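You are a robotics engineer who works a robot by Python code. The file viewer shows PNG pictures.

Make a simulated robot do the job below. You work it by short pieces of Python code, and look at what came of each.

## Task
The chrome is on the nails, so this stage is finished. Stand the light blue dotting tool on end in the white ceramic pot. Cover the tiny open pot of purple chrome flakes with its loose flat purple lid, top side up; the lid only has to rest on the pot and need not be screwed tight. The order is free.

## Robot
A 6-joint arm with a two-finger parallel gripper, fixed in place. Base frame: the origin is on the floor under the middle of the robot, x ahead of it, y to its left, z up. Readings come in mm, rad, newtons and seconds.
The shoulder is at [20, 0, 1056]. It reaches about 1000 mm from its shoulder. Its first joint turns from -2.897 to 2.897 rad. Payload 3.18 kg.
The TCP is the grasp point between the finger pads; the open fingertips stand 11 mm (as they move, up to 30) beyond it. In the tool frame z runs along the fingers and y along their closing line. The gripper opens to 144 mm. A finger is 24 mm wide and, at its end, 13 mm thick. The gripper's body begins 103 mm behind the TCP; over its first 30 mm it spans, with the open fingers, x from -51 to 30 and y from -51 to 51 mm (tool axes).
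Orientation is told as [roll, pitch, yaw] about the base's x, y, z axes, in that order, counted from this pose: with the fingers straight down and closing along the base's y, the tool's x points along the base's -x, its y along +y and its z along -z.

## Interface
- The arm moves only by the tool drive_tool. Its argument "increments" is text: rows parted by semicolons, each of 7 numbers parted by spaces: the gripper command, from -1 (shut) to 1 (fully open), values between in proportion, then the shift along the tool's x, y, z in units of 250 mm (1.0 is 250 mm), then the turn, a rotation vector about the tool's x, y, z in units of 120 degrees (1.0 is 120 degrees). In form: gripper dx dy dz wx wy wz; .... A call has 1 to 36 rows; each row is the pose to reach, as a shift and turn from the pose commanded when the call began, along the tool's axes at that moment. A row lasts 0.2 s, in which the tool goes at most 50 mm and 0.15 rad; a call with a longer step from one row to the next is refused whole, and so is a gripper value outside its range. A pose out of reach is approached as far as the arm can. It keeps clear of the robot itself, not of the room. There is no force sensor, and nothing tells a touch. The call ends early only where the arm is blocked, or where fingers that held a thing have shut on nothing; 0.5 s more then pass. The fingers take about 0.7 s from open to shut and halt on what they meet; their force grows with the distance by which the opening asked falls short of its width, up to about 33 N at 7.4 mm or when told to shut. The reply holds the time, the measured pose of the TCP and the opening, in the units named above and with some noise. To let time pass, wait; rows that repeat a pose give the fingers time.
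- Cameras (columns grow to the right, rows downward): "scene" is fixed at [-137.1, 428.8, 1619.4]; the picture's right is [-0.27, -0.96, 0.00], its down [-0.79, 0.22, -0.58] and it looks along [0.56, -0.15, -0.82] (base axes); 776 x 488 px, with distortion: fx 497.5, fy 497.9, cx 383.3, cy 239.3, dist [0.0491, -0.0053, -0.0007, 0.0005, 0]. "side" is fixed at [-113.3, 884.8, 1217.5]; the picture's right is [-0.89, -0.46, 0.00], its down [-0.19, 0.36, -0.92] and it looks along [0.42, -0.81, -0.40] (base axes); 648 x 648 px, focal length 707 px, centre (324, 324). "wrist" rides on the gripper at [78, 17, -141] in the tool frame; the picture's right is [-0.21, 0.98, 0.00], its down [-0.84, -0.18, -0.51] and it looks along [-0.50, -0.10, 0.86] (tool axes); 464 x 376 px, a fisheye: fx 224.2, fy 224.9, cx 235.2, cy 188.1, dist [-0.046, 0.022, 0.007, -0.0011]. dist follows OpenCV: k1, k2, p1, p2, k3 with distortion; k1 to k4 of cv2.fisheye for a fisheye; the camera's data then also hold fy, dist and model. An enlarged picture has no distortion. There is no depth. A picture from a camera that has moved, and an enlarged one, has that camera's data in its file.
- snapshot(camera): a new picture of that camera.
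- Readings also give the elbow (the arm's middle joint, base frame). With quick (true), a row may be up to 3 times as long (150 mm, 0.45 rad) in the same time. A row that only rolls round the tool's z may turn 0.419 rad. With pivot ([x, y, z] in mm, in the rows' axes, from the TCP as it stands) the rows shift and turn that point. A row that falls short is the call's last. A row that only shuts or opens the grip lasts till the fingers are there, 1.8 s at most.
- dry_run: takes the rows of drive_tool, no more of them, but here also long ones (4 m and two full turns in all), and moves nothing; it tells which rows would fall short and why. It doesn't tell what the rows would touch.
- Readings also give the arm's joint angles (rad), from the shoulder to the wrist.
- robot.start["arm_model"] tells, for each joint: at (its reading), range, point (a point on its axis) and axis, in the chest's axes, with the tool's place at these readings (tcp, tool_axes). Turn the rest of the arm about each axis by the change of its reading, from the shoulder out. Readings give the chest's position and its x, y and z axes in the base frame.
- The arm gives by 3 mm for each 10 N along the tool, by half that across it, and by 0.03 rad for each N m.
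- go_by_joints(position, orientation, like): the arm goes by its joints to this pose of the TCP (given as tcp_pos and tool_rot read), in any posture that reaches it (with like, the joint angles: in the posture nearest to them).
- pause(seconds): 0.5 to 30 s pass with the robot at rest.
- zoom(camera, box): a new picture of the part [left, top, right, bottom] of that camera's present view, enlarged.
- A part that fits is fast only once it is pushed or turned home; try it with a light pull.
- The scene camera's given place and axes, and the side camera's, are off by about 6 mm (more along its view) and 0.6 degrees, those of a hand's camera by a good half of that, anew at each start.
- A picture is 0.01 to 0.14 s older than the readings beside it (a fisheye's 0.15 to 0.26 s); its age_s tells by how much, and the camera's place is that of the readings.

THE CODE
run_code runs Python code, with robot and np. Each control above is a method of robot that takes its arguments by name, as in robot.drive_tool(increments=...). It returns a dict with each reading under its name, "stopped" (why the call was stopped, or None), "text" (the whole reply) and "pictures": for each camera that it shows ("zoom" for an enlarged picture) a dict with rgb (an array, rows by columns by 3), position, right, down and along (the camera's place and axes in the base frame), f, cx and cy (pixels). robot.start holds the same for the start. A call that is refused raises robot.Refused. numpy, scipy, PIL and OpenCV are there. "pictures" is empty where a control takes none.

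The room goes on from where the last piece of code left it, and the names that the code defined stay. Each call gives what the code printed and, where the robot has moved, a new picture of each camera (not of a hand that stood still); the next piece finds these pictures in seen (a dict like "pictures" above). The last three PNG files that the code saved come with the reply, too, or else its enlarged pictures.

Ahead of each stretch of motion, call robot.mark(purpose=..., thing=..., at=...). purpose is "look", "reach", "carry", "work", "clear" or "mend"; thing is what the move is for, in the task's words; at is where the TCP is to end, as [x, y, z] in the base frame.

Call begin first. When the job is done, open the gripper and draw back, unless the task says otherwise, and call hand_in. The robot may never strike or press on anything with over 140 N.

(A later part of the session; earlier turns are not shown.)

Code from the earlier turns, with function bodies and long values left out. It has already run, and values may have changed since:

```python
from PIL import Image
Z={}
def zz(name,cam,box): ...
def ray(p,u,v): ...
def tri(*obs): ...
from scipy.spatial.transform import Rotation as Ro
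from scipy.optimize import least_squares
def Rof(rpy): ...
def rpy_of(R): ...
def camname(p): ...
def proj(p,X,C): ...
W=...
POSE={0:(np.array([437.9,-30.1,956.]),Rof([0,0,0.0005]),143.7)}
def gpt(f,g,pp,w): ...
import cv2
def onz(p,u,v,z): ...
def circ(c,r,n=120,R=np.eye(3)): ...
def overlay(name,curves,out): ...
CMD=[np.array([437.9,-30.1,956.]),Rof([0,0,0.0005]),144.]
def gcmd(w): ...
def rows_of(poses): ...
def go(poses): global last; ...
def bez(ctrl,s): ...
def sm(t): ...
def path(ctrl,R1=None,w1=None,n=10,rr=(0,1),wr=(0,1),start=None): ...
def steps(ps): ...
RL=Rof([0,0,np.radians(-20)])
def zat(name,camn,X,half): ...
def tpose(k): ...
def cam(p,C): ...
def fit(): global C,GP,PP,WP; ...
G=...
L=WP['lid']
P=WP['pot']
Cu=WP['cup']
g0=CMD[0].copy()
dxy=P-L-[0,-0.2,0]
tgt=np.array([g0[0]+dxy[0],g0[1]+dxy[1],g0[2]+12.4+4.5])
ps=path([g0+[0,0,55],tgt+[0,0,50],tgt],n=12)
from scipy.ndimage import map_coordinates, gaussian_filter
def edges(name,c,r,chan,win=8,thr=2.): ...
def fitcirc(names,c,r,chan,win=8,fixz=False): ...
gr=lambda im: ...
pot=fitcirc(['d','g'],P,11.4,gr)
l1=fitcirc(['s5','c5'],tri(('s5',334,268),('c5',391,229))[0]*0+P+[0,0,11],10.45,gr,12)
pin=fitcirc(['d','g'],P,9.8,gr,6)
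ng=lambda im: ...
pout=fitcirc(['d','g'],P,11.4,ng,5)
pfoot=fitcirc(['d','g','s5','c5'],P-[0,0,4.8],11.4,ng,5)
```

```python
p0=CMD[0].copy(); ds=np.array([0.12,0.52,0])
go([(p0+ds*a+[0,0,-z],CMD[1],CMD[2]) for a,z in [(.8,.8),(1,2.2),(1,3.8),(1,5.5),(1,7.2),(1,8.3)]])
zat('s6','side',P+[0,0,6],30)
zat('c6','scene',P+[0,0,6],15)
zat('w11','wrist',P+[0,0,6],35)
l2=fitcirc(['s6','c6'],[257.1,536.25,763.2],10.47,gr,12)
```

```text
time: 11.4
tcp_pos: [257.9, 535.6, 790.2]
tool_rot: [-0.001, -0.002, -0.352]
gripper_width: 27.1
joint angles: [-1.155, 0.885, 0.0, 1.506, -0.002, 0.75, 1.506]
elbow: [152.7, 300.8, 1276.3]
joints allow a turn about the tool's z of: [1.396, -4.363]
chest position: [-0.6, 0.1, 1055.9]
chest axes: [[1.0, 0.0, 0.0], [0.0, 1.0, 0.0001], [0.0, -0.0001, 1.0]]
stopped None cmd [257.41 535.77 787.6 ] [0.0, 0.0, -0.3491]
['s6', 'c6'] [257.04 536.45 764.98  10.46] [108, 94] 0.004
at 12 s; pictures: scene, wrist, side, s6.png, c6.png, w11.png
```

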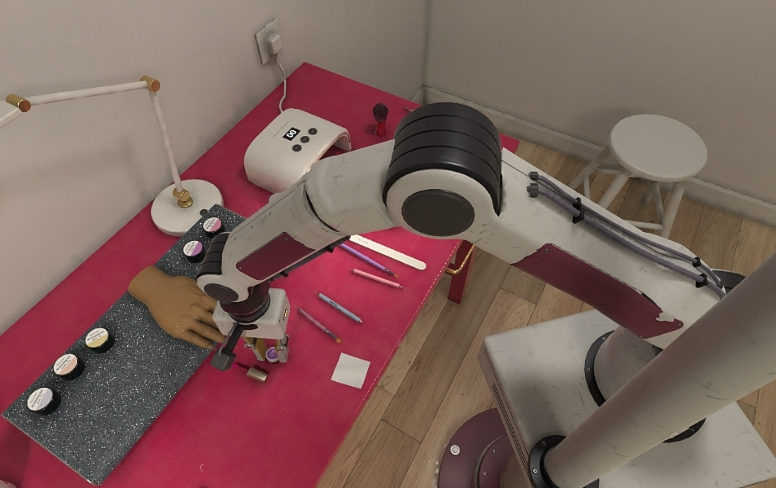

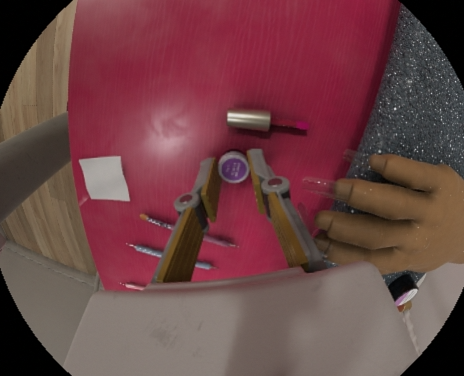

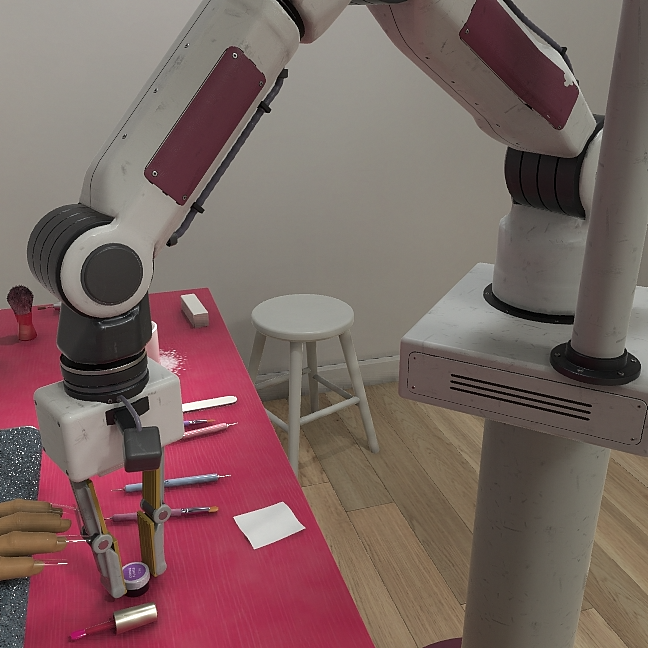

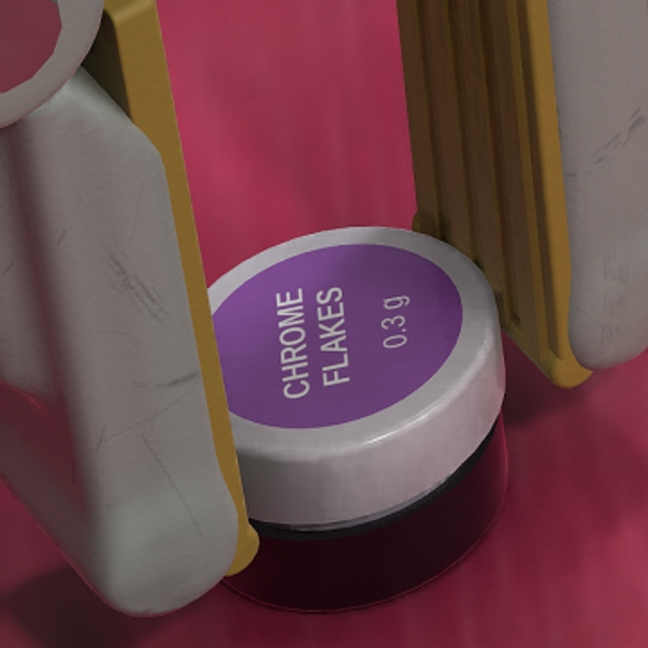

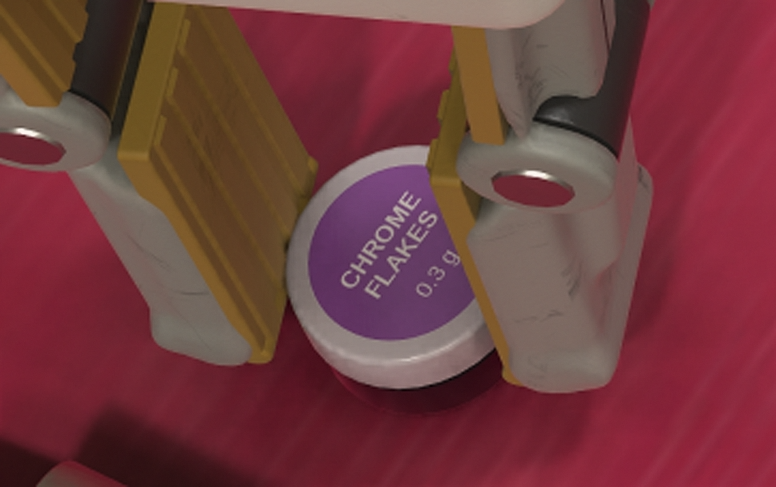

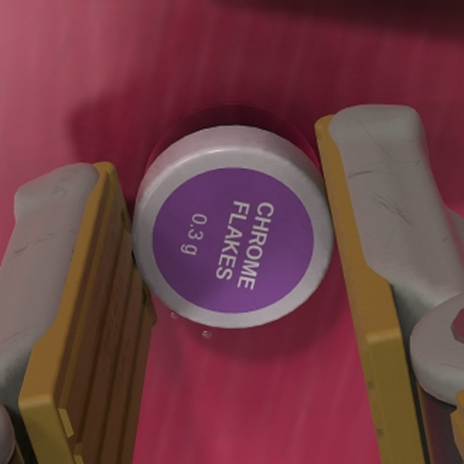

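```python
A=WP['tipA'];B=WP['tipB'];u=(A-B)/np.linalg.norm(A-B);yawT=np.arctan2(u[1],u[0]);RT=Rof([0,0,yawT+0.002])
gp=A-22.5*u; print(gp,np.degrees(yawT),np.linalg.norm(A-B))
p0=CMD[0].copy()
robot.mark(purpose='clear',thing='flat purple lid',at=[float(p0[0]),float(p0[1]),815.])
go([(p0+[0,0,1.0],RL,30),(p0+[0,0,1.6],RL,40),(p0+[0,0,2],RL,42),(p0+[0,0,4],RL,42),(p0+[0,0,14],RL,42),(p0+[0,0,27],RL,42)])
tgt=np.array([gp[0],gp[1]-0.5,800.])
robot.mark(purpose='reach',thing='light blue dotting tool',at=[float(gp[0]),float(gp[1]),778.])
ps=path([CMD[0]+[10,-10,30],tgt+[0,0,45],tgt],RT,22,n=12,wr=(.3,.7)); steps(ps); go(ps)
zat('s7','side',P+[0,0,6],30)
zat('c7','scene',P+[0,0,6],15)
l3=fitcirc(['s7','c7'],[257.1,536.25,764.5],10.47,gr,12)
zat('s8','side',gp+[0,0,40],65)
zat('w12','wrist',gp+[-15,-12,15],75)
Image.fromarray(Z['s7']['rgb']).save('s7.png')
```

```text
[353.7  429.38 751.5 ] 40.21446669618607 125.39226756104044
time: 13.6
tcp_pos: [257.2, 536.1, 815.6]
tool_rot: [0.003, -0.002, -0.349]
gripper_width: 43.0
joint angles: [-1.155, 0.84, 0.0, 1.51, -0.002, 0.789, 1.508]
elbow: [146.8, 290.3, 1291.4]
joints allow a turn about the tool's z of: [1.396, -4.363]
chest position: [-0.6, 0.2, 1055.9]
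chest axes: [[1.0, 0.0, 0.0], [0.0, 1.0, 0.0], [0.0, 0.0, 1.0]]
stopped None cmd [257.41 535.77 814.6 ] [0.0, 0.0, -0.3491]
max step 20.444531895381512 0.1303989062805075
time: 16.5
tcp_pos: [353.7, 429.4, 799.3]
tool_rot: [0.003, 0.001, 0.701]
gripper_width: 20.9
joint angles: [-0.909, 0.785, 0.0, 1.689, 0.005, 0.665, 0.204]
elbow: [206.4, 241.7, 1307.5]
joints allow a turn about the tool's z of: [2.793, -3.142]
chest position: [-0.6, 0.2, 1055.9]
chest axes: [[1.0, 0.0, 0.0], [0.0, 1.0, 0.0], [0.0, 0.0, 1.0]]
stopped None cmd [353.7  428.88 800.  ] [0.0, 0.0, 0.7039]
['s7', 'c7'] [257.06 536.44 765.01  10.46] [120, 120] 0.001
at 16 s; pictures: scene, wrist, side, s8.png, w12.png, s7.png
```

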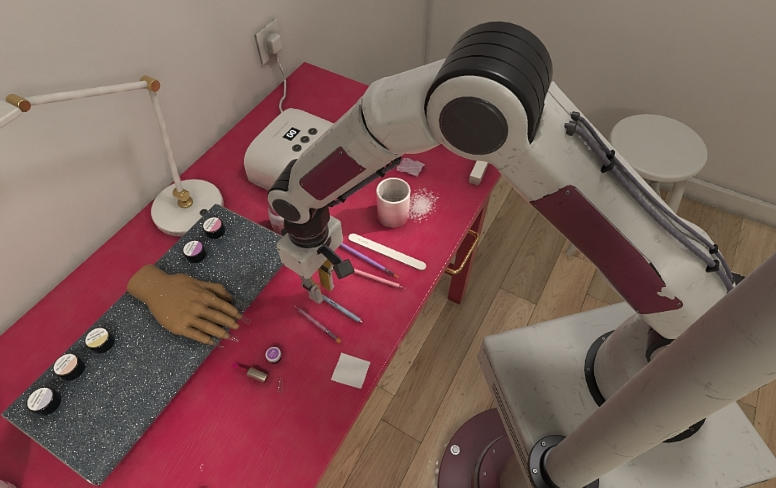

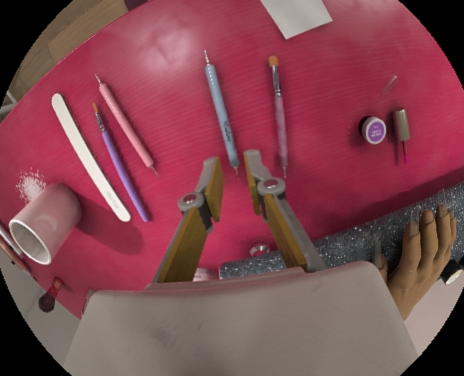

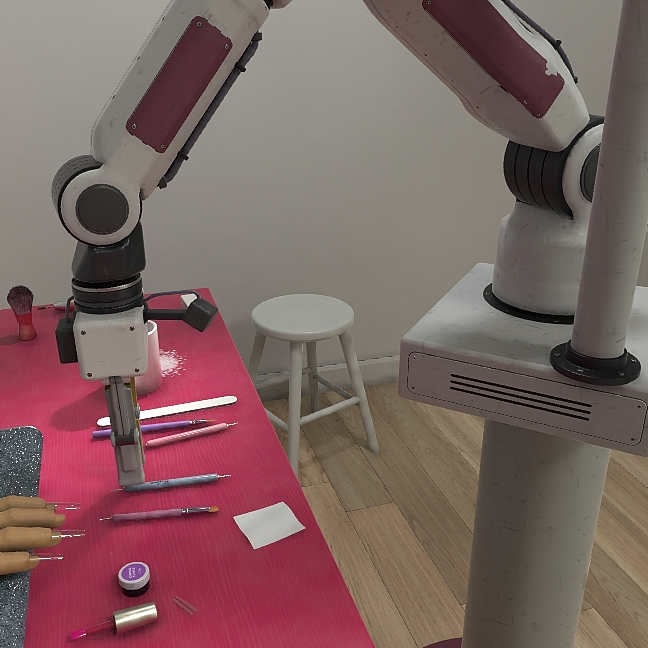

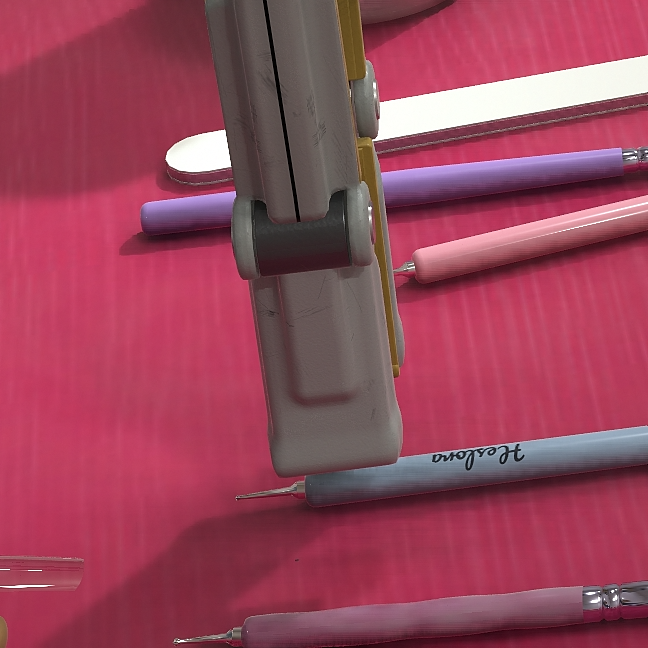

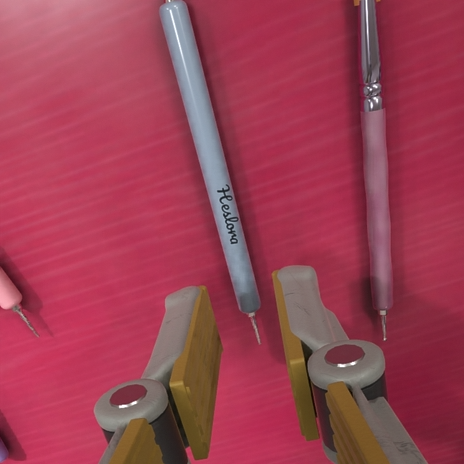

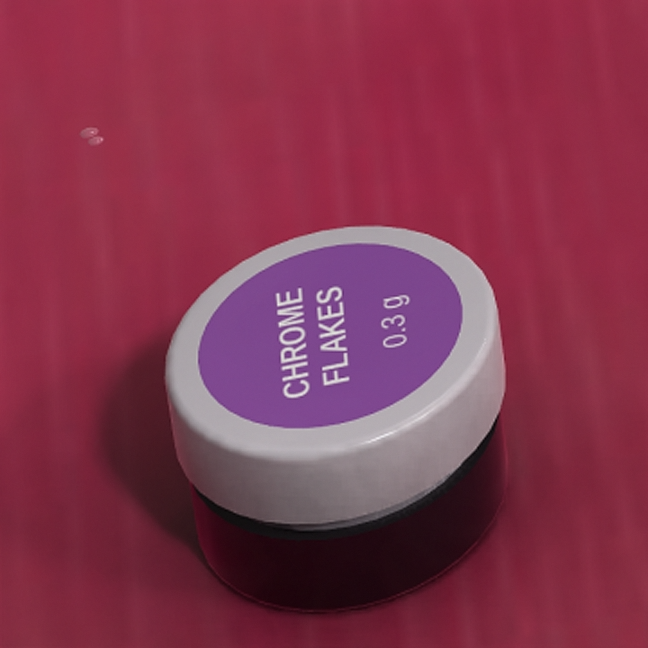

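```python
zz('n1','side',[0,475,110,585])
zz('n2','scene',[190,280,320,400])
zz('n3','side',[160,580,210,630])
```

```text
n1 (648, 648, 3) {'position': array([-113.3,  884.8, 1217.5]), 'right': array([-0.89, -0.46,  0.  ]), 'down': array([-0.19,  0.36, -0.92]), 'along': array([ 0.42, -0.81, -0.4 ]), 'f': 4162.4, 'cx': 1908.7, 'cy': -889.5, 'age_s': 0.091}
n2 (487, 776, 3) {'position': array([-137.1,  428.8, 1619.4]), 'right': array([-0.27, -0.96,  0.  ]), 'down': array([-0.79,  0.22, -0.58]), 'along': array([ 0.56, -0.15, -0.82]), 'f': 2032.9, 'cx': 909.0, 'cy': -165.4, 'age_s': 0.106}
n3 (648, 648, 3) {'position': array([-113.3,  884.8, 1217.5]), 'right': array([-0.89, -0.46,  0.  ]), 'down': array([-0.19,  0.36, -0.92]), 'along': array([ 0.42, -0.81, -0.4 ]), 'f': 9157.4, 'cx': 2125.4, 'cy': -3317.8, 'age_s': 0.091}
at 16 s; pictures: n1.png, n2.png, n3.png
```

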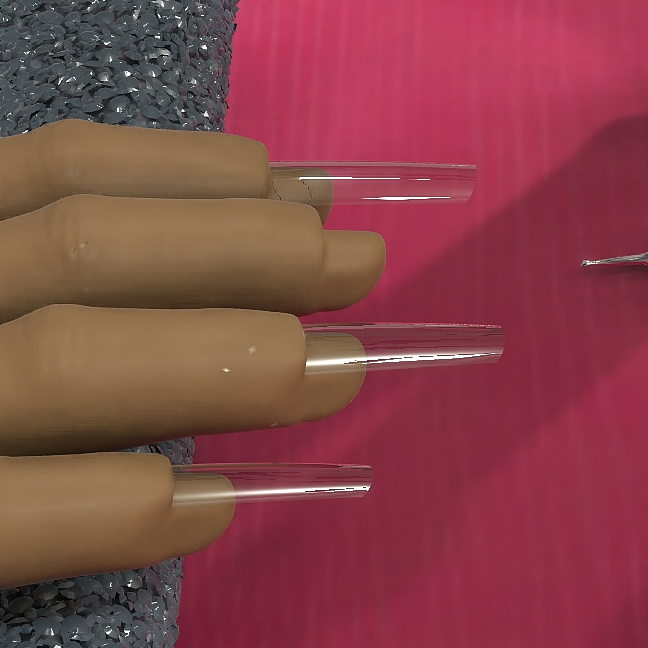

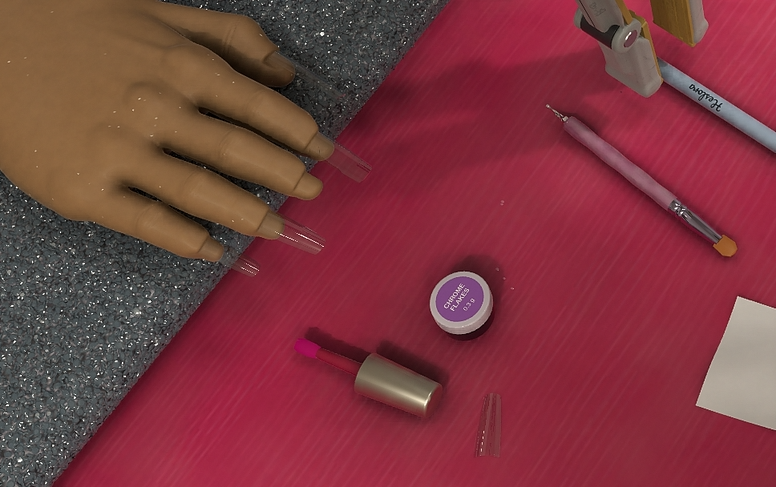

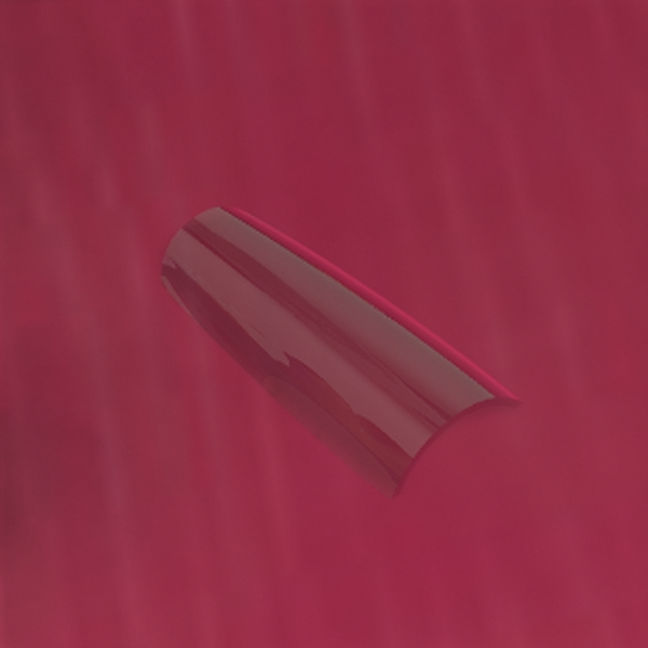

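```python
def tri2(*obs):
    A_=np.zeros((3,3));b=np.zeros(3);Rr=[]
    for n,u_,v in obs:
        p=Z[n];o,M=cam(p,C); d=M@np.array([(u_-p['cx'])/p['f'],(v-p['cy'])/p['f'],1]); d/=np.linalg.norm(d)
        Q=np.eye(3)-np.outer(d,d);A_+=Q;b+=Q@o;Rr.append((o,Q))
    x=np.linalg.solve(A_,b); return x,[round(float(np.linalg.norm(Q@(x-o))),2) for o,Q in Rr]
print('old middle tip',tri2(('a',181,234),('b',75,355)))
print('old index tip',tri2(('a',191,216),('b',64,329)),'new',tri2(('n2',366,175),('n1',474,183)))
print('old ring tip',tri2(('a',162,259),('b',71,394)),'new',tri2(('n2',322,247),('n1',502,343)))
print('little new',tri2(('n2',257,271),('n1',372,477)))
print('fallen base corners',tri2(('n2',476,456),('n3',396,497)),tri2(('n2',500,456),('n3',523,403)),'tip',tri2(('n2',493,395),('n3',183,228)))
POSE[3]=(np.array([353.7,429.4,799.6]),Rof([.003,.001,.7015]),20.9); Z['w12']['pose']=3
zat('c8','scene',gp+[0,0,30],28)
zz('s9','side',[65,305,165,405])
zat('w13','wrist',Cu-[0,0,30],45)
```

```text
old middle tip (array([264.7 , 566.28, 839.3 ]), [0.89, 0.89])
old index tip (array([276.5 , 558.44, 840.35]), [0.15, 0.15]) new (array([286.25, 557.06, 840.15]), [0.39, 0.39])
old ring tip (array([251.24, 581.07, 838.18]), [0.08, 0.08]) new (array([260.11, 578.3 , 837.71]), [0.29, 0.29])
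little new (array([256.72, 604.76, 837.03]), [0.42, 0.42])
fallen base corners (array([192.96, 541.53, 746.31]), [0.29, 0.29]) (array([190.11, 531.57, 746.79]), [0.28, 0.28]) tip (array([217.87, 530.76, 748.09]), [0.59, 0.59])
s9 (648, 648, 3) {'position': array([-113.3,  884.8, 1217.5]), 'right': array([-0.89, -0.46,  0.  ]), 'down': array([-0.19,  0.36, -0.92]), 'along': array([ 0.42, -0.81, -0.4 ]), 'f': 4578.7, 'cx': 1678.3, 'cy': 123.1, 'age_s': 0.091}
at 16 s; pictures: c8.png, s9.png, w13.png
```

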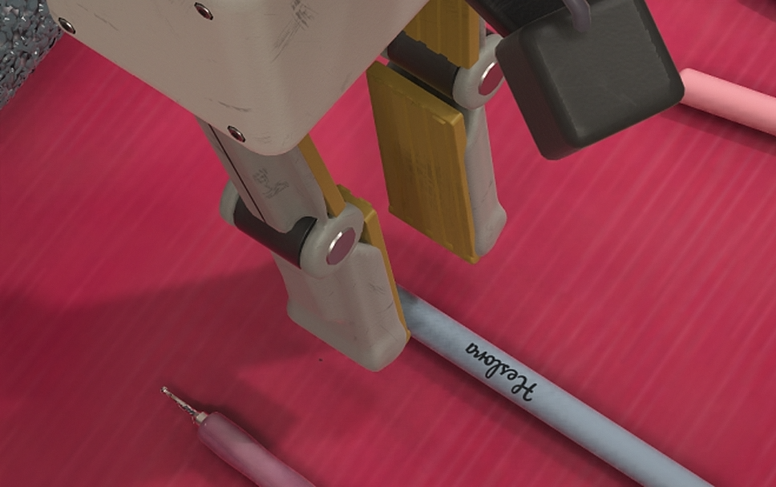

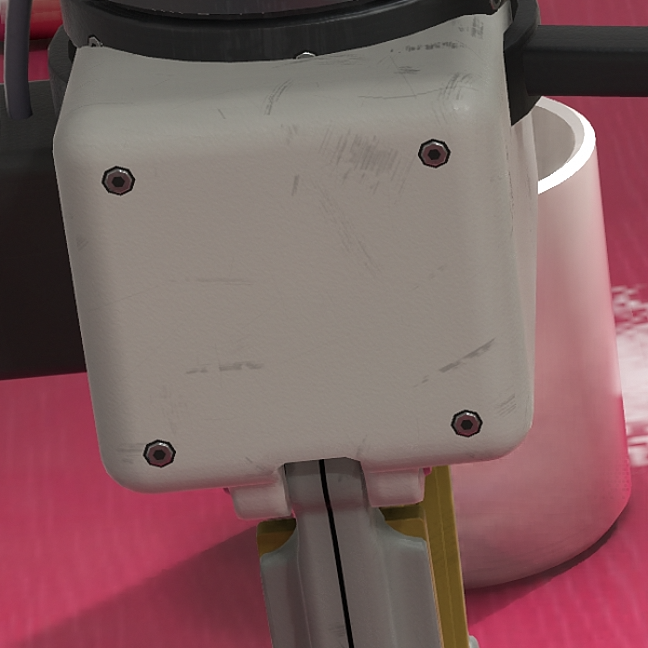

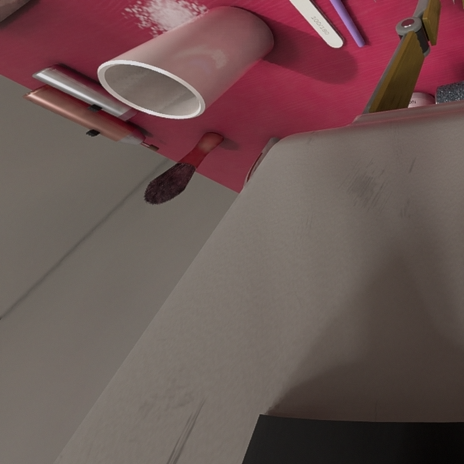

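```python
G+=[(3,'s--','s9',118,181,1.5),(3,'s+-','s9',434,153.5,1.5),(3,'s-+','s9',159,455,1.5),(3,'s++','s9',466.5,424.5,1.5),
(3,'s+-','c8',203,11,1.5),(3,'s-+','c8',66,26,1.5),(3,'s++','c8',236,134,1.5),(3,'h+','c8',342,246,1.5),(3,'h-','c8',492,78,2),
(3,'h+','w12',345,354.5,1.5),(3,'h-','w12',127,396,1.5),(3,'c--','c8',389,209,3),(3,'c+-','c8',476,265,3),(3,'c+-','w12',206,285,3),(3,'c--','w12',223,348,3),(3,'c++','w12',273,272,3)]
W['tipA']+=[('w12',259,342.5,1),('s8',238,497,1.5)]
W['brushtip']=[('w12',384.5,340,1),('s8',176.5,641.5,1),('c8',165,390,1)]
fit()
A=WP['tipA'];B=WP['tipB'];u=(A-B)/np.linalg.norm(A-B);gp=A-22.5*u;Cu=WP['cup']
t,R=tpose(3); tip=t+R@[0,0,PP[3][6]]; print('tip',tip,'gp rel',R.T@(gp-tip),'u in tool',R.T@u*1000)
print('rest edge',[onz(Z['a'],a,b,818) for a,b in [(303,20),(230,112),(0,392)]])
sp={k:v for k,v in robot.start['pictures']['scene'].items()}
print('bottle top',onz(sp,279,201,845),'bottle base',onz(sp,287,228,747),'lamp foot',onz(sp,303,204,747),onz(sp,350,151,747),'edge',onz(sp,487,200,747),onz(sp,372,390,747))
overlay('f',[circ(Cu,30.5),circ([Cu[0],Cu[1],753],30.5,60),circ([Cu[0],Cu[1],747],35,60)],'o1.png')
Image.fromarray(np.clip((cv2.resize(Z['f']['rgb'][80:280,250:500],None,fx=3,fy=3).astype(float)-50)*2.5,0,255).astype('uint8')).save('o2.png')
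```

```text
cost 47.578795170549284 
C [[ -2.65   5.1   12.28   0.36 -11.94  -3.28]
 [  1.35   5.32  -2.44   4.22  -2.14  -0.73]
 [ -0.62  -0.71  -4.11  -5.43   7.13   1.21]] 
g [  20.97   49.55 -157.49 -115.41   13.15   14.34   60.55   12.  ] ring [ 78.77 882.2    0.3 ]
0 [ 0.01  0.07 -0.57 -0.7   1.31  0.74 10.78  0.48] [437.91 -30.03 955.43] [ 0.7   1.31 -0.24]
1 [ 0.54  0.29  0.88  0.13 -1.12 -2.79 30.3   0.34] [126.24 453.79 808.58] [  -1.13   -2.62 -348.71]
2 [-0.14 -0.3   0.19  1.41 -0.48  0.07 30.48  0.12] [126.86 452.5  779.29] [  -2.41   -2.48 -351.57]
3 [ 0.02 -0.14 -0.21  0.4  -0.74  0.79 29.24  0.36] [353.72 429.26 799.39] [  2.6    0.26 700.71]
lid [126.93 453.08 754.85] [0.38 0.39 0.95]
pot [257.1  536.38 759.97] [0.47 0.45 0.97]
cup [513.5  243.22 832.14] [0.94 0.77 1.15]
tipA [370.98 444.05 751.61] [0.49 0.45 0.92]
tipB [275.21 363.04 751.64] [0.4  0.4  0.91]
speck [349.38 450.59 747.34] [0.5  0.46 0.95]
p1 [232.59 418.66 750.14] [0.58 0.56 1.04]
p2 [202.99 371.17 747.69] [0.55 0.59 1.04]
p3 [160.38 398.98 749.01] [0.66 0.73 1.31]
p4 [189.91 446.61 747.98] [0.66 0.6  1.23]
b1 [547.29  30.51 770.65] [1.89 1.76 1.93]
b2 [561.4   49.78 771.69] [1.24 0.98 1.48]
b3 [633.57  -8.92 772.08] [1.59 1.24 1.68]
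b4 [619.57 -28.47 771.43] [1.54 1.23 1.68]
pl1 [-23.85 182.93 889.07] [0.44 0.87 1.18]
pl2 [-51.71 208.72 889.41] [0.43 0.84 1.18]
corner [143.35 199.49 880.88] [2.12 3.38 3.06]
d1 [275.09 520.47 747.29] [0.48 0.45 0.96]
d2 [269.87 518.16 747.3 ] [0.48 0.45 0.98]
d3 [264.15 515.42 747.28] [0.48 0.45 0.98]
d4 [307.2  513.6  747.29] [0.53 0.48 0.96]
brushtip [348.97 485.12 750.94] [0.49 0.46 0.96]
[(('cam', 2), array([-0.3, -0.3, -0.7, -1.4,  1.9,  0.3])), (('brushtip', 'w12'), array([-0.1,  1.9]))]
tip [353.66 429.32 770.15] gp rel [-0.24  0.02 18.54] u in tool [-1000.       1.44     0.03]
rest edge [array([433.85, 459.58, 818.  ]), array([365.83, 525.28, 818.  ]), array([196.29, 695.18, 818.  ])]
bottle top [536.39 472.85 845.  ] bottle base [542.49 472.23 747.  ] lamp foot [599.7  427.63 747.  ] [734.31 289.51 747.  ] edge [502.05  27.25 747.  ] [152.31 381.61 747.  ]
at 16 s; pictures: o1.png, o2.png
```

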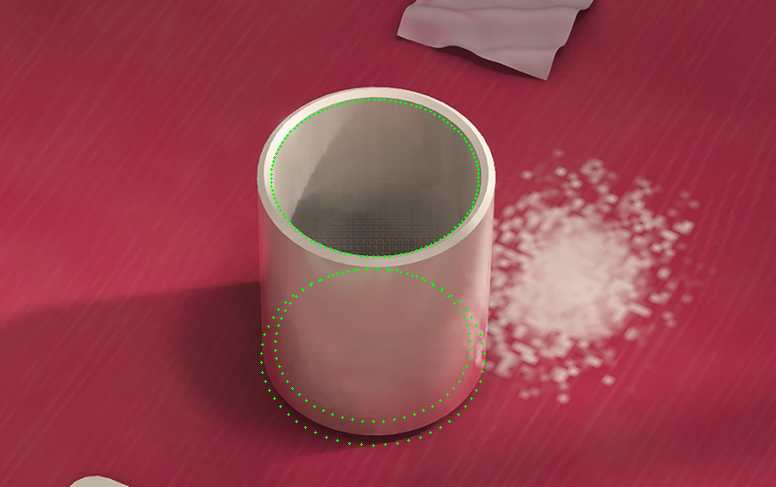

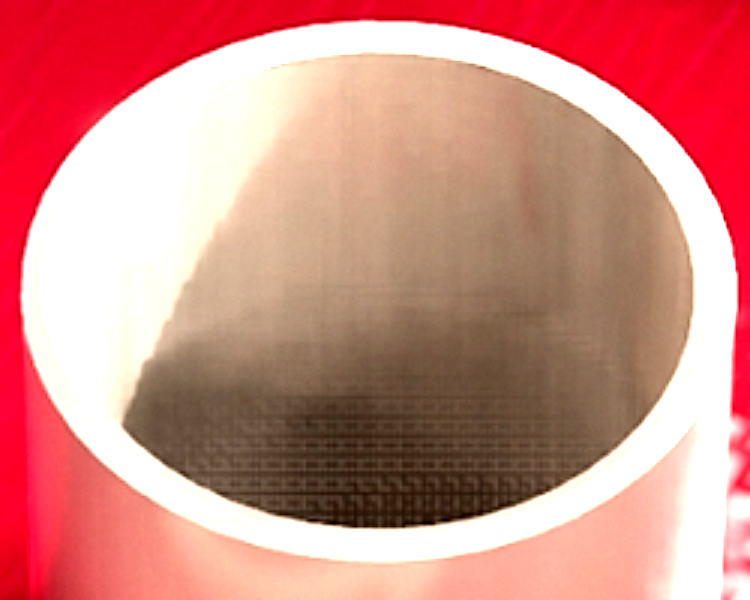

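```python
tgt=CMD[0]+[0,0,-21.7]
ps=path([tgt],n=4)+[(tgt,RT,22),(tgt+[0,0,-.4],RT,12),(tgt+[0,0,-.4],RT,0)]
go(ps)
zat('s10','side',gp+[-20,-15,25],65)
zat('c10','scene',gp+[-20,-15,15],30)
zat('w14','wrist',gp+[-25,-20,15],75)
```

```text
time: 18.7
tcp_pos: [353.9, 430.1, 779.3]
tool_rot: [0.004, -0.001, 0.7]
gripper_width: 8.3
joint angles: [-0.909, 0.826, 0.0, 1.691, 0.005, 0.623, 0.204]
elbow: [213.8, 249.5, 1296.2]
joints allow a turn about the tool's z of: [2.793, -3.142]
chest position: [-0.6, 0.2, 1055.9]
chest axes: [[1.0, 0.0, 0.0], [0.0, 1.0, 0.0], [0.0, 0.0, 1.0]]
stopped None cmd [353.7  428.88 777.9 ] [0.0, 0.0, 0.7039]
at 19 s; pictures: scene, wrist, side, s10.png, c10.png, w14.png
```

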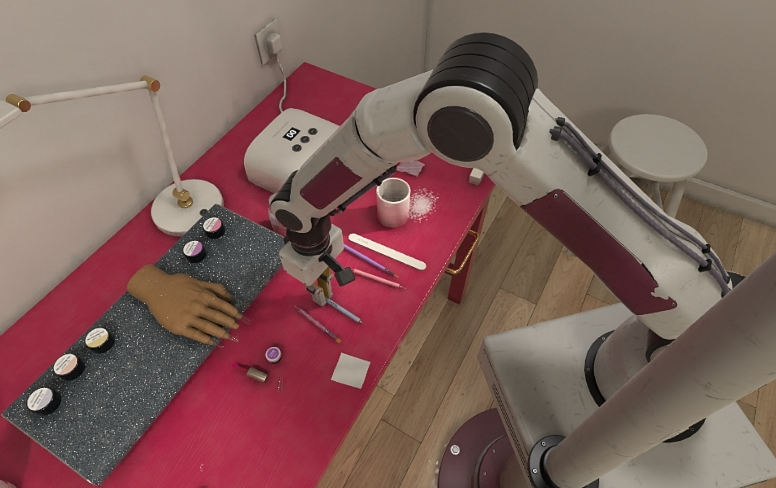

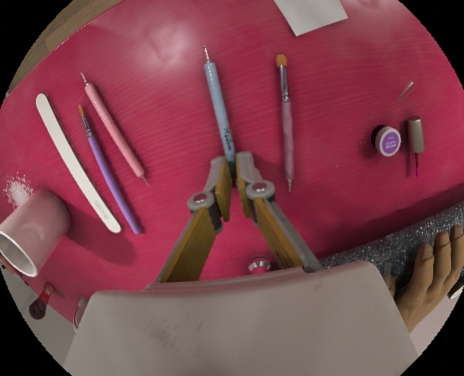

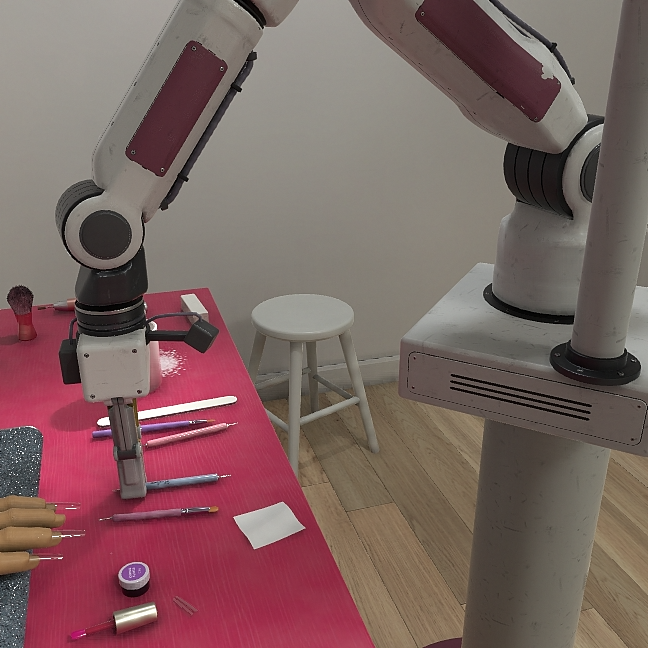

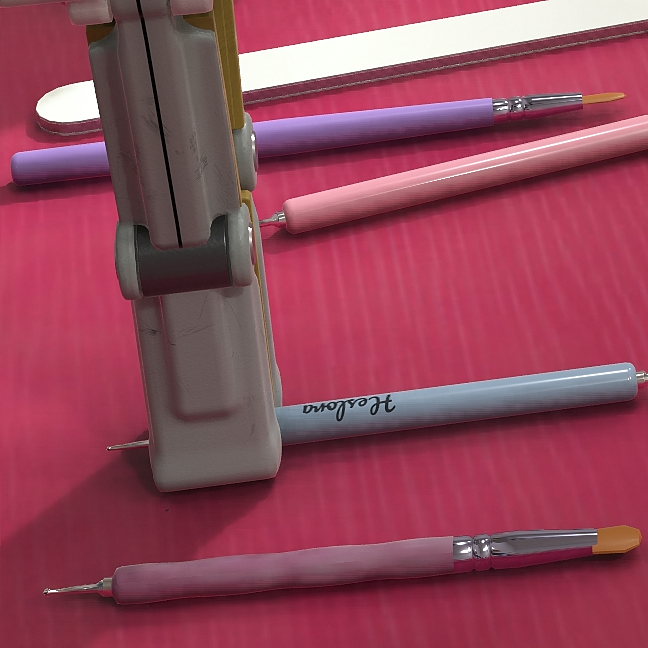

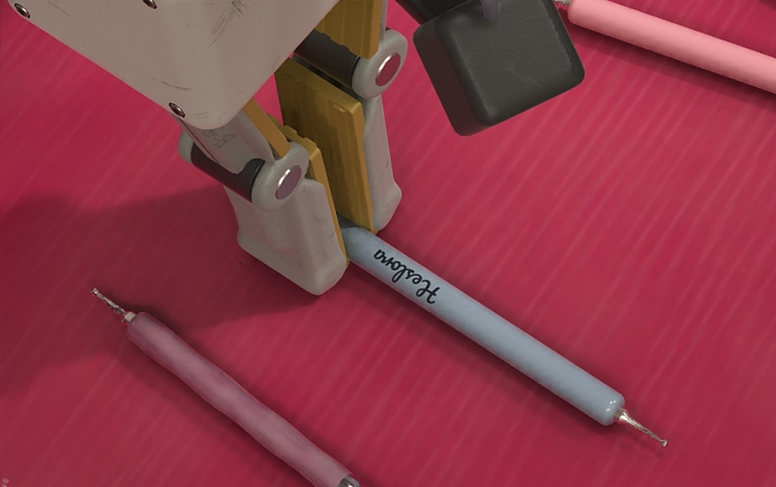

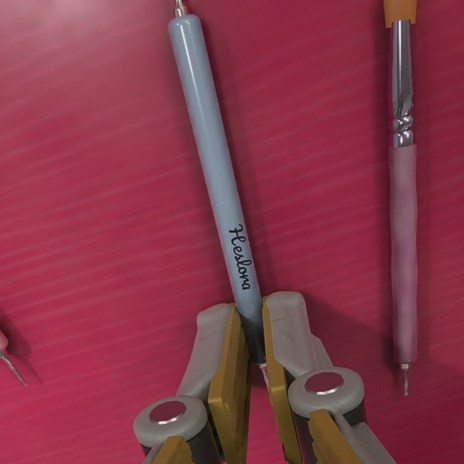

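```python
AM=robot.start['arm_model']
def fk(q):
    T=np.eye(4); pts=[]
    for i in range(7):
        p=np.array(AM['point'][i]);a=np.array(AM['axis'][i]); pts.append((T@np.r_[p,1])[:3]+[0,0,1056])
        Rj=Ro.from_rotvec(a*(q[i]-AM['at'][i])).as_matrix(); Tj=np.eye(4);Tj[:3,:3]=Rj;Tj[:3,3]=p-Rj@p; T=T@Tj
    return (T@np.r_[AM['tcp'],1])[:3]+[0,0,1056],T[:3,:3]@np.array(AM['tool_axes']).T,pts
def ik(p,R,q0):
    def f(q):
        a,b,_=fk(q); return np.r_[a-p,300*Ro.from_matrix(R.T@b).as_rotvec(),q[2]]
    return least_squares(f,q0).x
Bt=np.array([102.9,0,26.3])
def Rpy(pitch,yaw): return Rof([0,-np.radians(pitch),np.radians(yaw)])
RC=Rpy(78,44); az=np.array([np.cos(np.radians(44)),np.sin(np.radians(44)),0]); print(RC)
Bfin=np.r_[Cu[:2],0]+az*6
B0=CMD[0]+RT@Bt; Bh=Bfin+[0,0,850]
pb=path([B0+[0,0,130],Bh+[-30,15,90],Bh],RC,0,n=24,rr=(.12,.95),start=(B0,RT,0))
ps=[(p-R@Bt,R,w) for p,R,w in pb]; steps(ps)
q=np.array(last['joint angles'])
for (b,_,_),(p,R,w) in zip(pb+[(Bfin+[0,0,752],0,0)],ps+[(Bfin+[0,0,752]-RC@Bt,RC,0)]):
    q=ik(p,R,q); print(b,round(np.linalg.norm((b-Cu)[:2])),p,q,fk(q)[2][5],p+R@[100,17,-141])
print(robot.dry_run(increments=rows_of(ps+[(Bfin+[0,0,752]-RC@Bt,RC,0)]))['text'])
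```

```text
[[-0.15 -0.69  0.7 ]
 [-0.14  0.72  0.68]
 [-0.98 -0.   -0.21]]
max step 25.625390635630712 0.10240142975760692
[275.27 362.28 753.4 ] 266 [353.71 428.87 779.7 ] [-0.91  0.82 -0.    1.69  0.    0.63  0.21] [ 353.7   428.89 1045.7 ] [266.48 377.12 920.7 ]
[275.46 362.19 758.61] 266 [353.91 428.78 784.91] [-0.91  0.81  0.    1.69  0.    0.64  0.21] [ 353.9   428.8  1050.91] [266.67 377.02 925.91]
[276.25 361.82 766.86] 265 [354.69 428.41 793.17] [-0.91  0.8  -0.    1.69  0.    0.65  0.2 ] [ 354.65  428.4  1059.17] [267.44 376.64 934.16]
[278.22 360.89 777.72] 263 [356.38 427.3  805.3 ] [-0.9   0.77  0.    1.7  -0.    0.66  0.2 ] [ 353.92  425.1  1071.28] [267.88 374.33 945.05]
[282.01 359.11 790.61] 259 [359.43 425.01 821.3 ] [-0.9   0.73  0.    1.73 -0.01  0.64  0.2 ] [ 350.96  417.35 1087.06] [267.87 369.1  957.9 ]
[288.15 356.22 804.78] 252 [364.31 421.23 840.19] [-0.89  0.68 -0.    1.77 -0.02  0.61  0.2 ] [ 346.66  405.22 1105.12] [268.2  360.93 971.71]
[296.92 352.1  819.42] 242 [371.19 415.71 860.86] [-0.88  0.61  0.    1.82 -0.04  0.55  0.2 ] [ 341.67  388.85 1123.85] [269.46 349.94 985.34]
[308.32 346.73 833.8 ] 230 [379.97 408.36 882.25] [-0.86  0.55 -0.    1.88 -0.06  0.49  0.2 ] [ 336.42  368.59 1141.63] [271.95 336.41 997.68]
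[322.1  340.25 847.3 ] 215 [390.34 399.19 903.42] [-0.84  0.48 -0.    1.95 -0.07  0.41  0.18] [ 331.15  344.96 1157.01] [ 275.79  320.75 1007.8 ]
[337.87 332.82 859.5 ] 197 [401.85 388.33 923.57] [-0.81  0.42 -0.    2.02 -0.08  0.31  0.16] [ 326.07  318.62 1168.83] [ 281.    303.48 1015.03]
[355.21 324.65 870.09] 178 [414.1  375.97 942.05] [-0.77  0.36  0.    2.09 -0.05  0.2   0.09] [ 321.41  290.36 1176.22] [ 287.54  285.18 1018.92]
[373.66 315.95 878.88] 158 [426.71 362.38 958.32] [-0.72  0.31 -0.    2.16  0.21  0.08 -0.21] [ 317.43  261.03 1178.64] [ 295.38  266.42 1019.26]
[392.77 306.93 885.71] 137 [439.36 347.87 971.93] [-0.67  0.28 -0.    2.23 -0.73 -0.08  0.68] [ 314.43  231.42 1175.87] [ 304.44  247.76 1016.03]
[412.1  297.8  890.45] 115 [451.79 332.8  982.53] [-0.61  0.26  0.    2.3  -0.48 -0.23  0.38] [ 312.62  202.49 1168.02] [ 314.6   229.71 1009.38]
[431.21 288.76 892.97] 94 [463.79 317.59 989.86] [-0.54  0.26  0.    2.35 -0.45 -0.39  0.3 ] [ 312.18  174.96 1155.48] [325.65 212.73 999.58]
[449.6  280.05 893.17] 74 [475.11 302.68 993.76] [-0.47  0.28 -0.    2.4  -0.46 -0.56  0.25] [ 313.1   149.53 1138.86] [337.27 197.2  987.02]
[466.75 271.91 890.98] 55 [485.5  288.55 994.19] [-0.41  0.32  0.    2.44 -0.48 -0.73  0.2 ] [ 315.17  126.79 1119.  ] [348.97 183.45 972.17]
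[482.06 264.62 886.42] 38 [494.59 275.72 991.3 ] [-0.35  0.38 -0.    2.46 -0.5  -0.89  0.16] [ 317.95  107.23 1096.95] [360.11 171.75 955.62]
[494.88 258.5  879.74] 24 [501.98 264.72 985.53] [-0.29  0.45 -0.    2.48 -0.52 -1.04  0.12] [ 320.81   91.21 1074.03] [369.91 162.31 938.2 ]
[504.68 253.79 871.68] 14 [507.32 256.   977.83] [-0.25  0.52  0.    2.48 -0.54 -1.16  0.08] [ 323.13   78.99 1052.  ] [377.66 155.27 921.15]
[511.33 250.58 863.44] 8 [510.68 249.8  969.64] [-0.23  0.58 -0.    2.48 -0.55 -1.26  0.05] [ 324.65   70.56 1033.08] [383.05 150.55 906.16]
[515.27 248.65 856.4 ] 6 [512.65 246.1  962.55] [-0.21  0.62 -0.    2.48 -0.56 -1.32  0.02] [ 325.69   65.67 1019.53] [386.33 147.82 895.07]
[517.23 247.68 851.68] 6 [514.12 244.67 957.8 ] [-0.21  0.64  0.    2.47 -0.57 -1.34  0.02] [ 326.93   63.95 1013.11] [388.14 146.65 889.3 ]
[517.82 247.38 850.  ] 6 [514.7  244.38 956.12] [-0.2   0.65 -0.    2.47 -0.57 -1.34  0.01] [ 327.52   63.66 1011.43] [388.73 146.36 887.62]
[517.82 247.38 752.  ] 6 [514.7  244.38 858.12] [-0.2   0.96  0.    2.38 -0.55 -1.53 -0.11] [327.52  63.66 913.44] [388.73 146.36 789.62]
would fall short: row 13, 14, 15, 16, 17, 18, 19, 20, 21, 22, 23, 24, 25 (row 13: the arm can't take that pose from this posture; short by 19.0 mm and 0.087 rad; another posture of the arm reaches the last pose)
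at 19 s; pictures: scene, wrist, side
```

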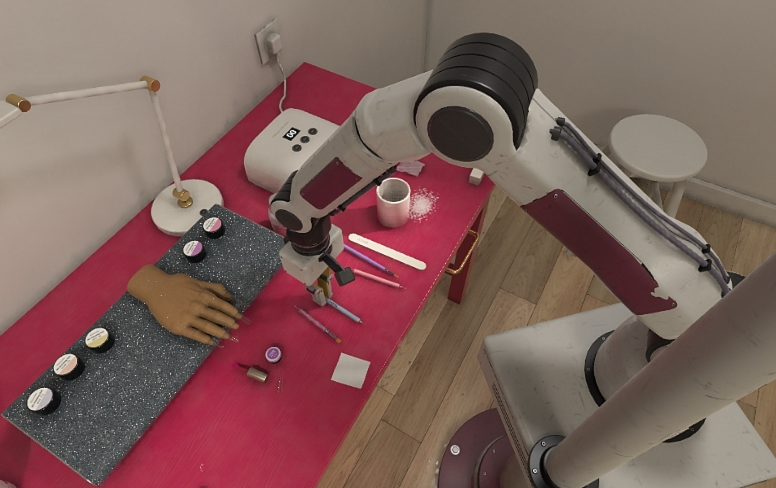

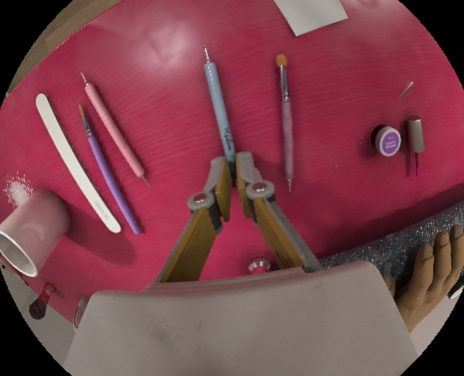

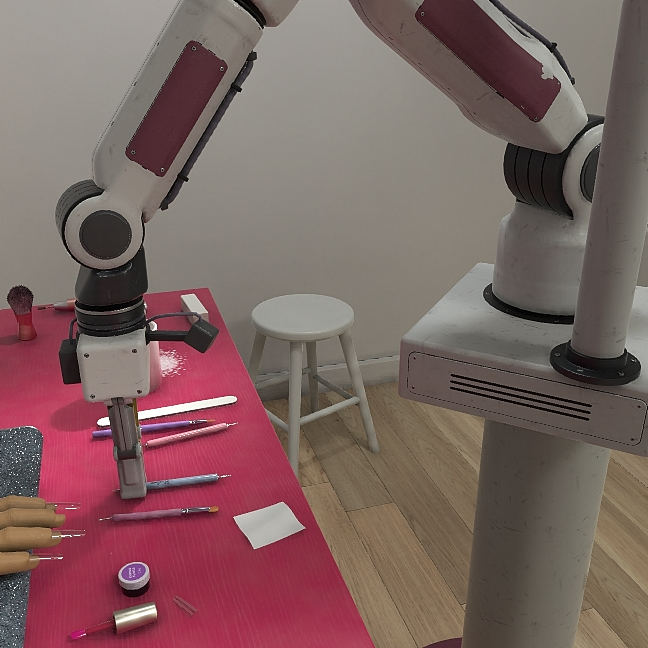

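```python
def jointsmooth(ps,q0,t0,t1):
    qa=ik(CMD[0],CMD[1],q0); q=qa; Q=[]
    for p,R,w in ps:
        g=q.copy(); g[4]=0; g[6]=q[6]+q[4]*np.cos(q[5]); q=ik(p,R,g); Q.append(q)
    n=len(ps); out=[]
    for i,(q,(p,R,w)) in enumerate(zip(Q,ps)):
        q4=qa[4]+(Q[-1][4]-qa[4])*sm(((i+1)/n-t0)/(t1-t0))
        def f(x):
            a,b,_=fk(np.r_[x[0],x[1],0,x[2],q4,x[3],x[4]]); return np.r_[(a-p)*5,100*Ro.from_matrix(R.T@b).as_rotvec()]
        x=least_squares(f,q[[0,1,3,5,6]]).x; qq=np.r_[x[0],x[1],0,x[2],q4,x[3],x[4]]; a,b,_=fk(qq)
        out.append((a,Ro.from_matrix(b).as_matrix(),w)); Q[i]=qq
    out[-1]=ps[-1]
    return out,Q
RC=Rpy(78,38); az=np.array([np.cos(np.radians(38)),np.sin(np.radians(38)),0])
Bfin=np.r_[Cu[:2],0]+az*6; Bh=Bfin+[0,0,850]
pb=path([B0+[0,0,130],Bh+[-30,15,80],Bh],RC,0,n=21,rr=(.12,.95),start=(B0,RT,0))
ps,Q=jointsmooth([(p-R@Bt,R,w) for p,R,w in pb],np.array(last['joint angles']),.5,.92); steps(ps)
for (p,R,w),q in zip(ps,Q): print(p+R@Bt,q,np.degrees(rpy_of(R)))
print(robot.dry_run(increments=rows_of(ps+[(Bfin+[0,0,752]-RC@Bt,RC,0)]))['text'])
```

```text
max step 28.958835652214443 0.1195430639558074
[275.28 362.28 753.92] [-0.91  0.82  0.    1.69  0.    0.63  0.21] [ 0.    0.   40.33]
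[275.59 362.13 760.55] [-0.91  0.81  0.    1.69  0.    0.64  0.2 ] [ 0.    0.   40.33]
[276.87 361.53 770.98] [-0.91  0.79  0.    1.69  0.    0.66  0.2 ] [ 0.03 -0.17 40.32]
[279.94 360.11 784.55] [-0.9   0.75  0.    1.72  0.    0.65  0.2 ] [ 0.3  -1.52 40.29]
[285.73 357.43 800.24] [-0.89  0.69  0.    1.76  0.    0.62  0.19] [ 0.78 -4.13 40.23]
[294.87 353.17 816.75] [-0.87  0.62  0.    1.82  0.    0.56  0.17] [ 1.34 -7.83 40.14]
[307.51 347.25 832.84] [-0.85  0.55  0.    1.88  0.    0.49  0.14] [  1.84 -12.51  40.04]
[323.35 339.82 847.56] [-0.82  0.48  0.    1.96  0.    0.39  0.11] [  2.13 -18.    39.92]
[341.85 331.14 860.35] [-0.78  0.4   0.    2.04  0.    0.27  0.08] [  2.05 -24.13  39.8 ]
[362.32 321.48 870.93] [-0.74  0.34  0.    2.12  0.    0.14  0.04] [  1.52 -30.68  39.66]
[384.04 311.1  879.2 ] [-0.7   0.3   0.    2.21 -0.   -0.01  0.02] [  0.51 -37.41  39.53]
[406.24 300.37 885.03] [-0.66  0.27  0.    2.29 -0.03 -0.18  0.01] [ -0.73 -44.12  39.39]
[428.21 289.8  888.24] [-0.61  0.26  0.    2.36 -0.07 -0.37  0.02] [ -1.74 -50.73  39.25]
[449.22 279.82 888.76] [-0.55  0.28  0.    2.42 -0.13 -0.56  0.04] [ -2.24 -57.03  39.09]
[468.49 270.7  886.56] [-0.49  0.33  0.    2.47 -0.2  -0.76  0.05] [ -2.17 -62.82  38.92]
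[485.24 262.76 881.69] [-0.42  0.4   0.    2.5  -0.26 -0.95  0.06] [ -1.63 -67.88  38.73]
[498.74 256.33 874.5 ] [-0.36  0.47  0.    2.52 -0.32 -1.11  0.05] [ -0.88 -72.08  38.51]
[508.43 251.72 865.98] [-0.32  0.55  0.    2.52 -0.36 -1.24  0.03] [ -0.18 -75.29  38.27]
[514.38 248.86 857.89] [-0.29  0.6   0.    2.51 -0.38 -1.33  0.01] [  0.17 -77.33  38.08]
[517.37 247.35 852.11] [-0.28  0.63  0.    2.51 -0.38 -1.36 -0.  ] [  0.06 -78.    38.  ]
[518.23 246.91 850.  ] [-0.28  0.64  0.    2.51 -0.38 -1.37 -0.  ] [ -0. -78.  38.]
every row is in reach
at 19 s; pictures: scene, wrist, side
```

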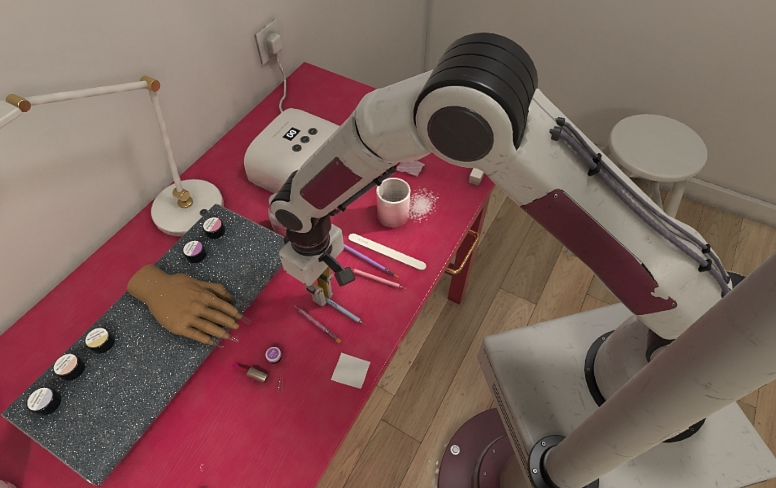

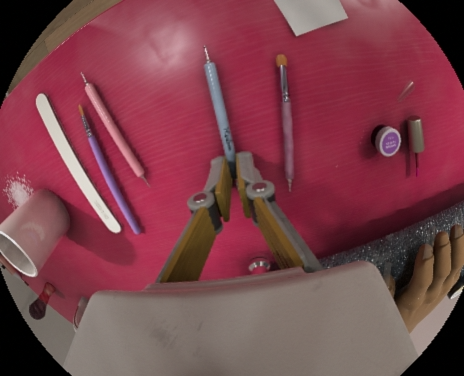

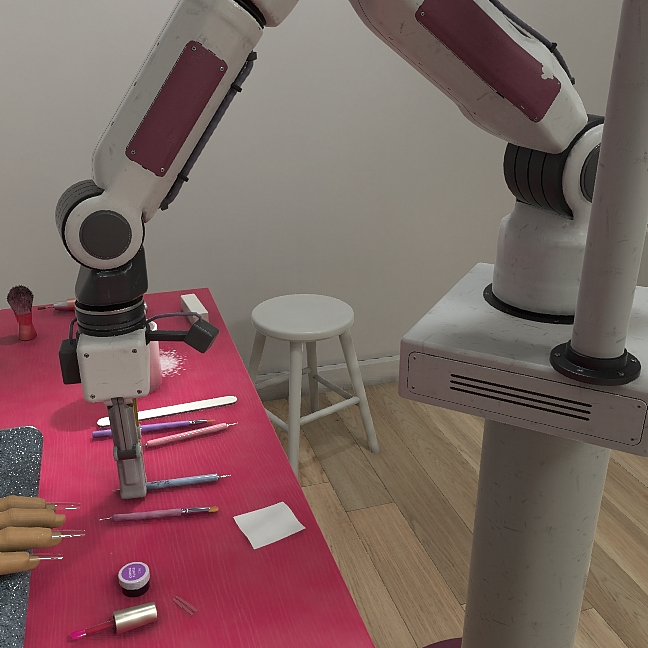

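```python
robot.mark(purpose='carry',thing='light blue dotting tool into the white ceramic pot',at=[float(v) for v in Bfin+[0,0,755]-RC@Bt])
go(ps)
zat('s11','side',Bh+[0,0,35],70)
zat('c11','scene',Bh+[0,0,35],45)
zat('w15','wrist',Bh+[0,0,35],100)
```

```text
time: 23.2
tcp_pos: [514.1, 243.9, 957.1]
tool_rot: [-0.009, -1.359, 0.668]
gripper_width: 8.3
joint angles: [-0.288, 0.637, 0.0, 2.512, -0.37, -1.367, -0.005]
elbow: [274.3, 75.3, 1348.8]
joints allow a turn about the tool's z of: [2.967, -2.967]
chest position: [-0.6, 0.2, 1055.9]
chest axes: [[1.0, 0.0, 0.0], [0.0, 1.0, 0.0], [0.0, 0.0, 1.0]]
stopped None cmd [514.82 244.24 956.12] [-0.0, -1.3614, 0.6632]
at 23 s; pictures: scene, wrist, side, s11.png, c11.png, w15.png
```

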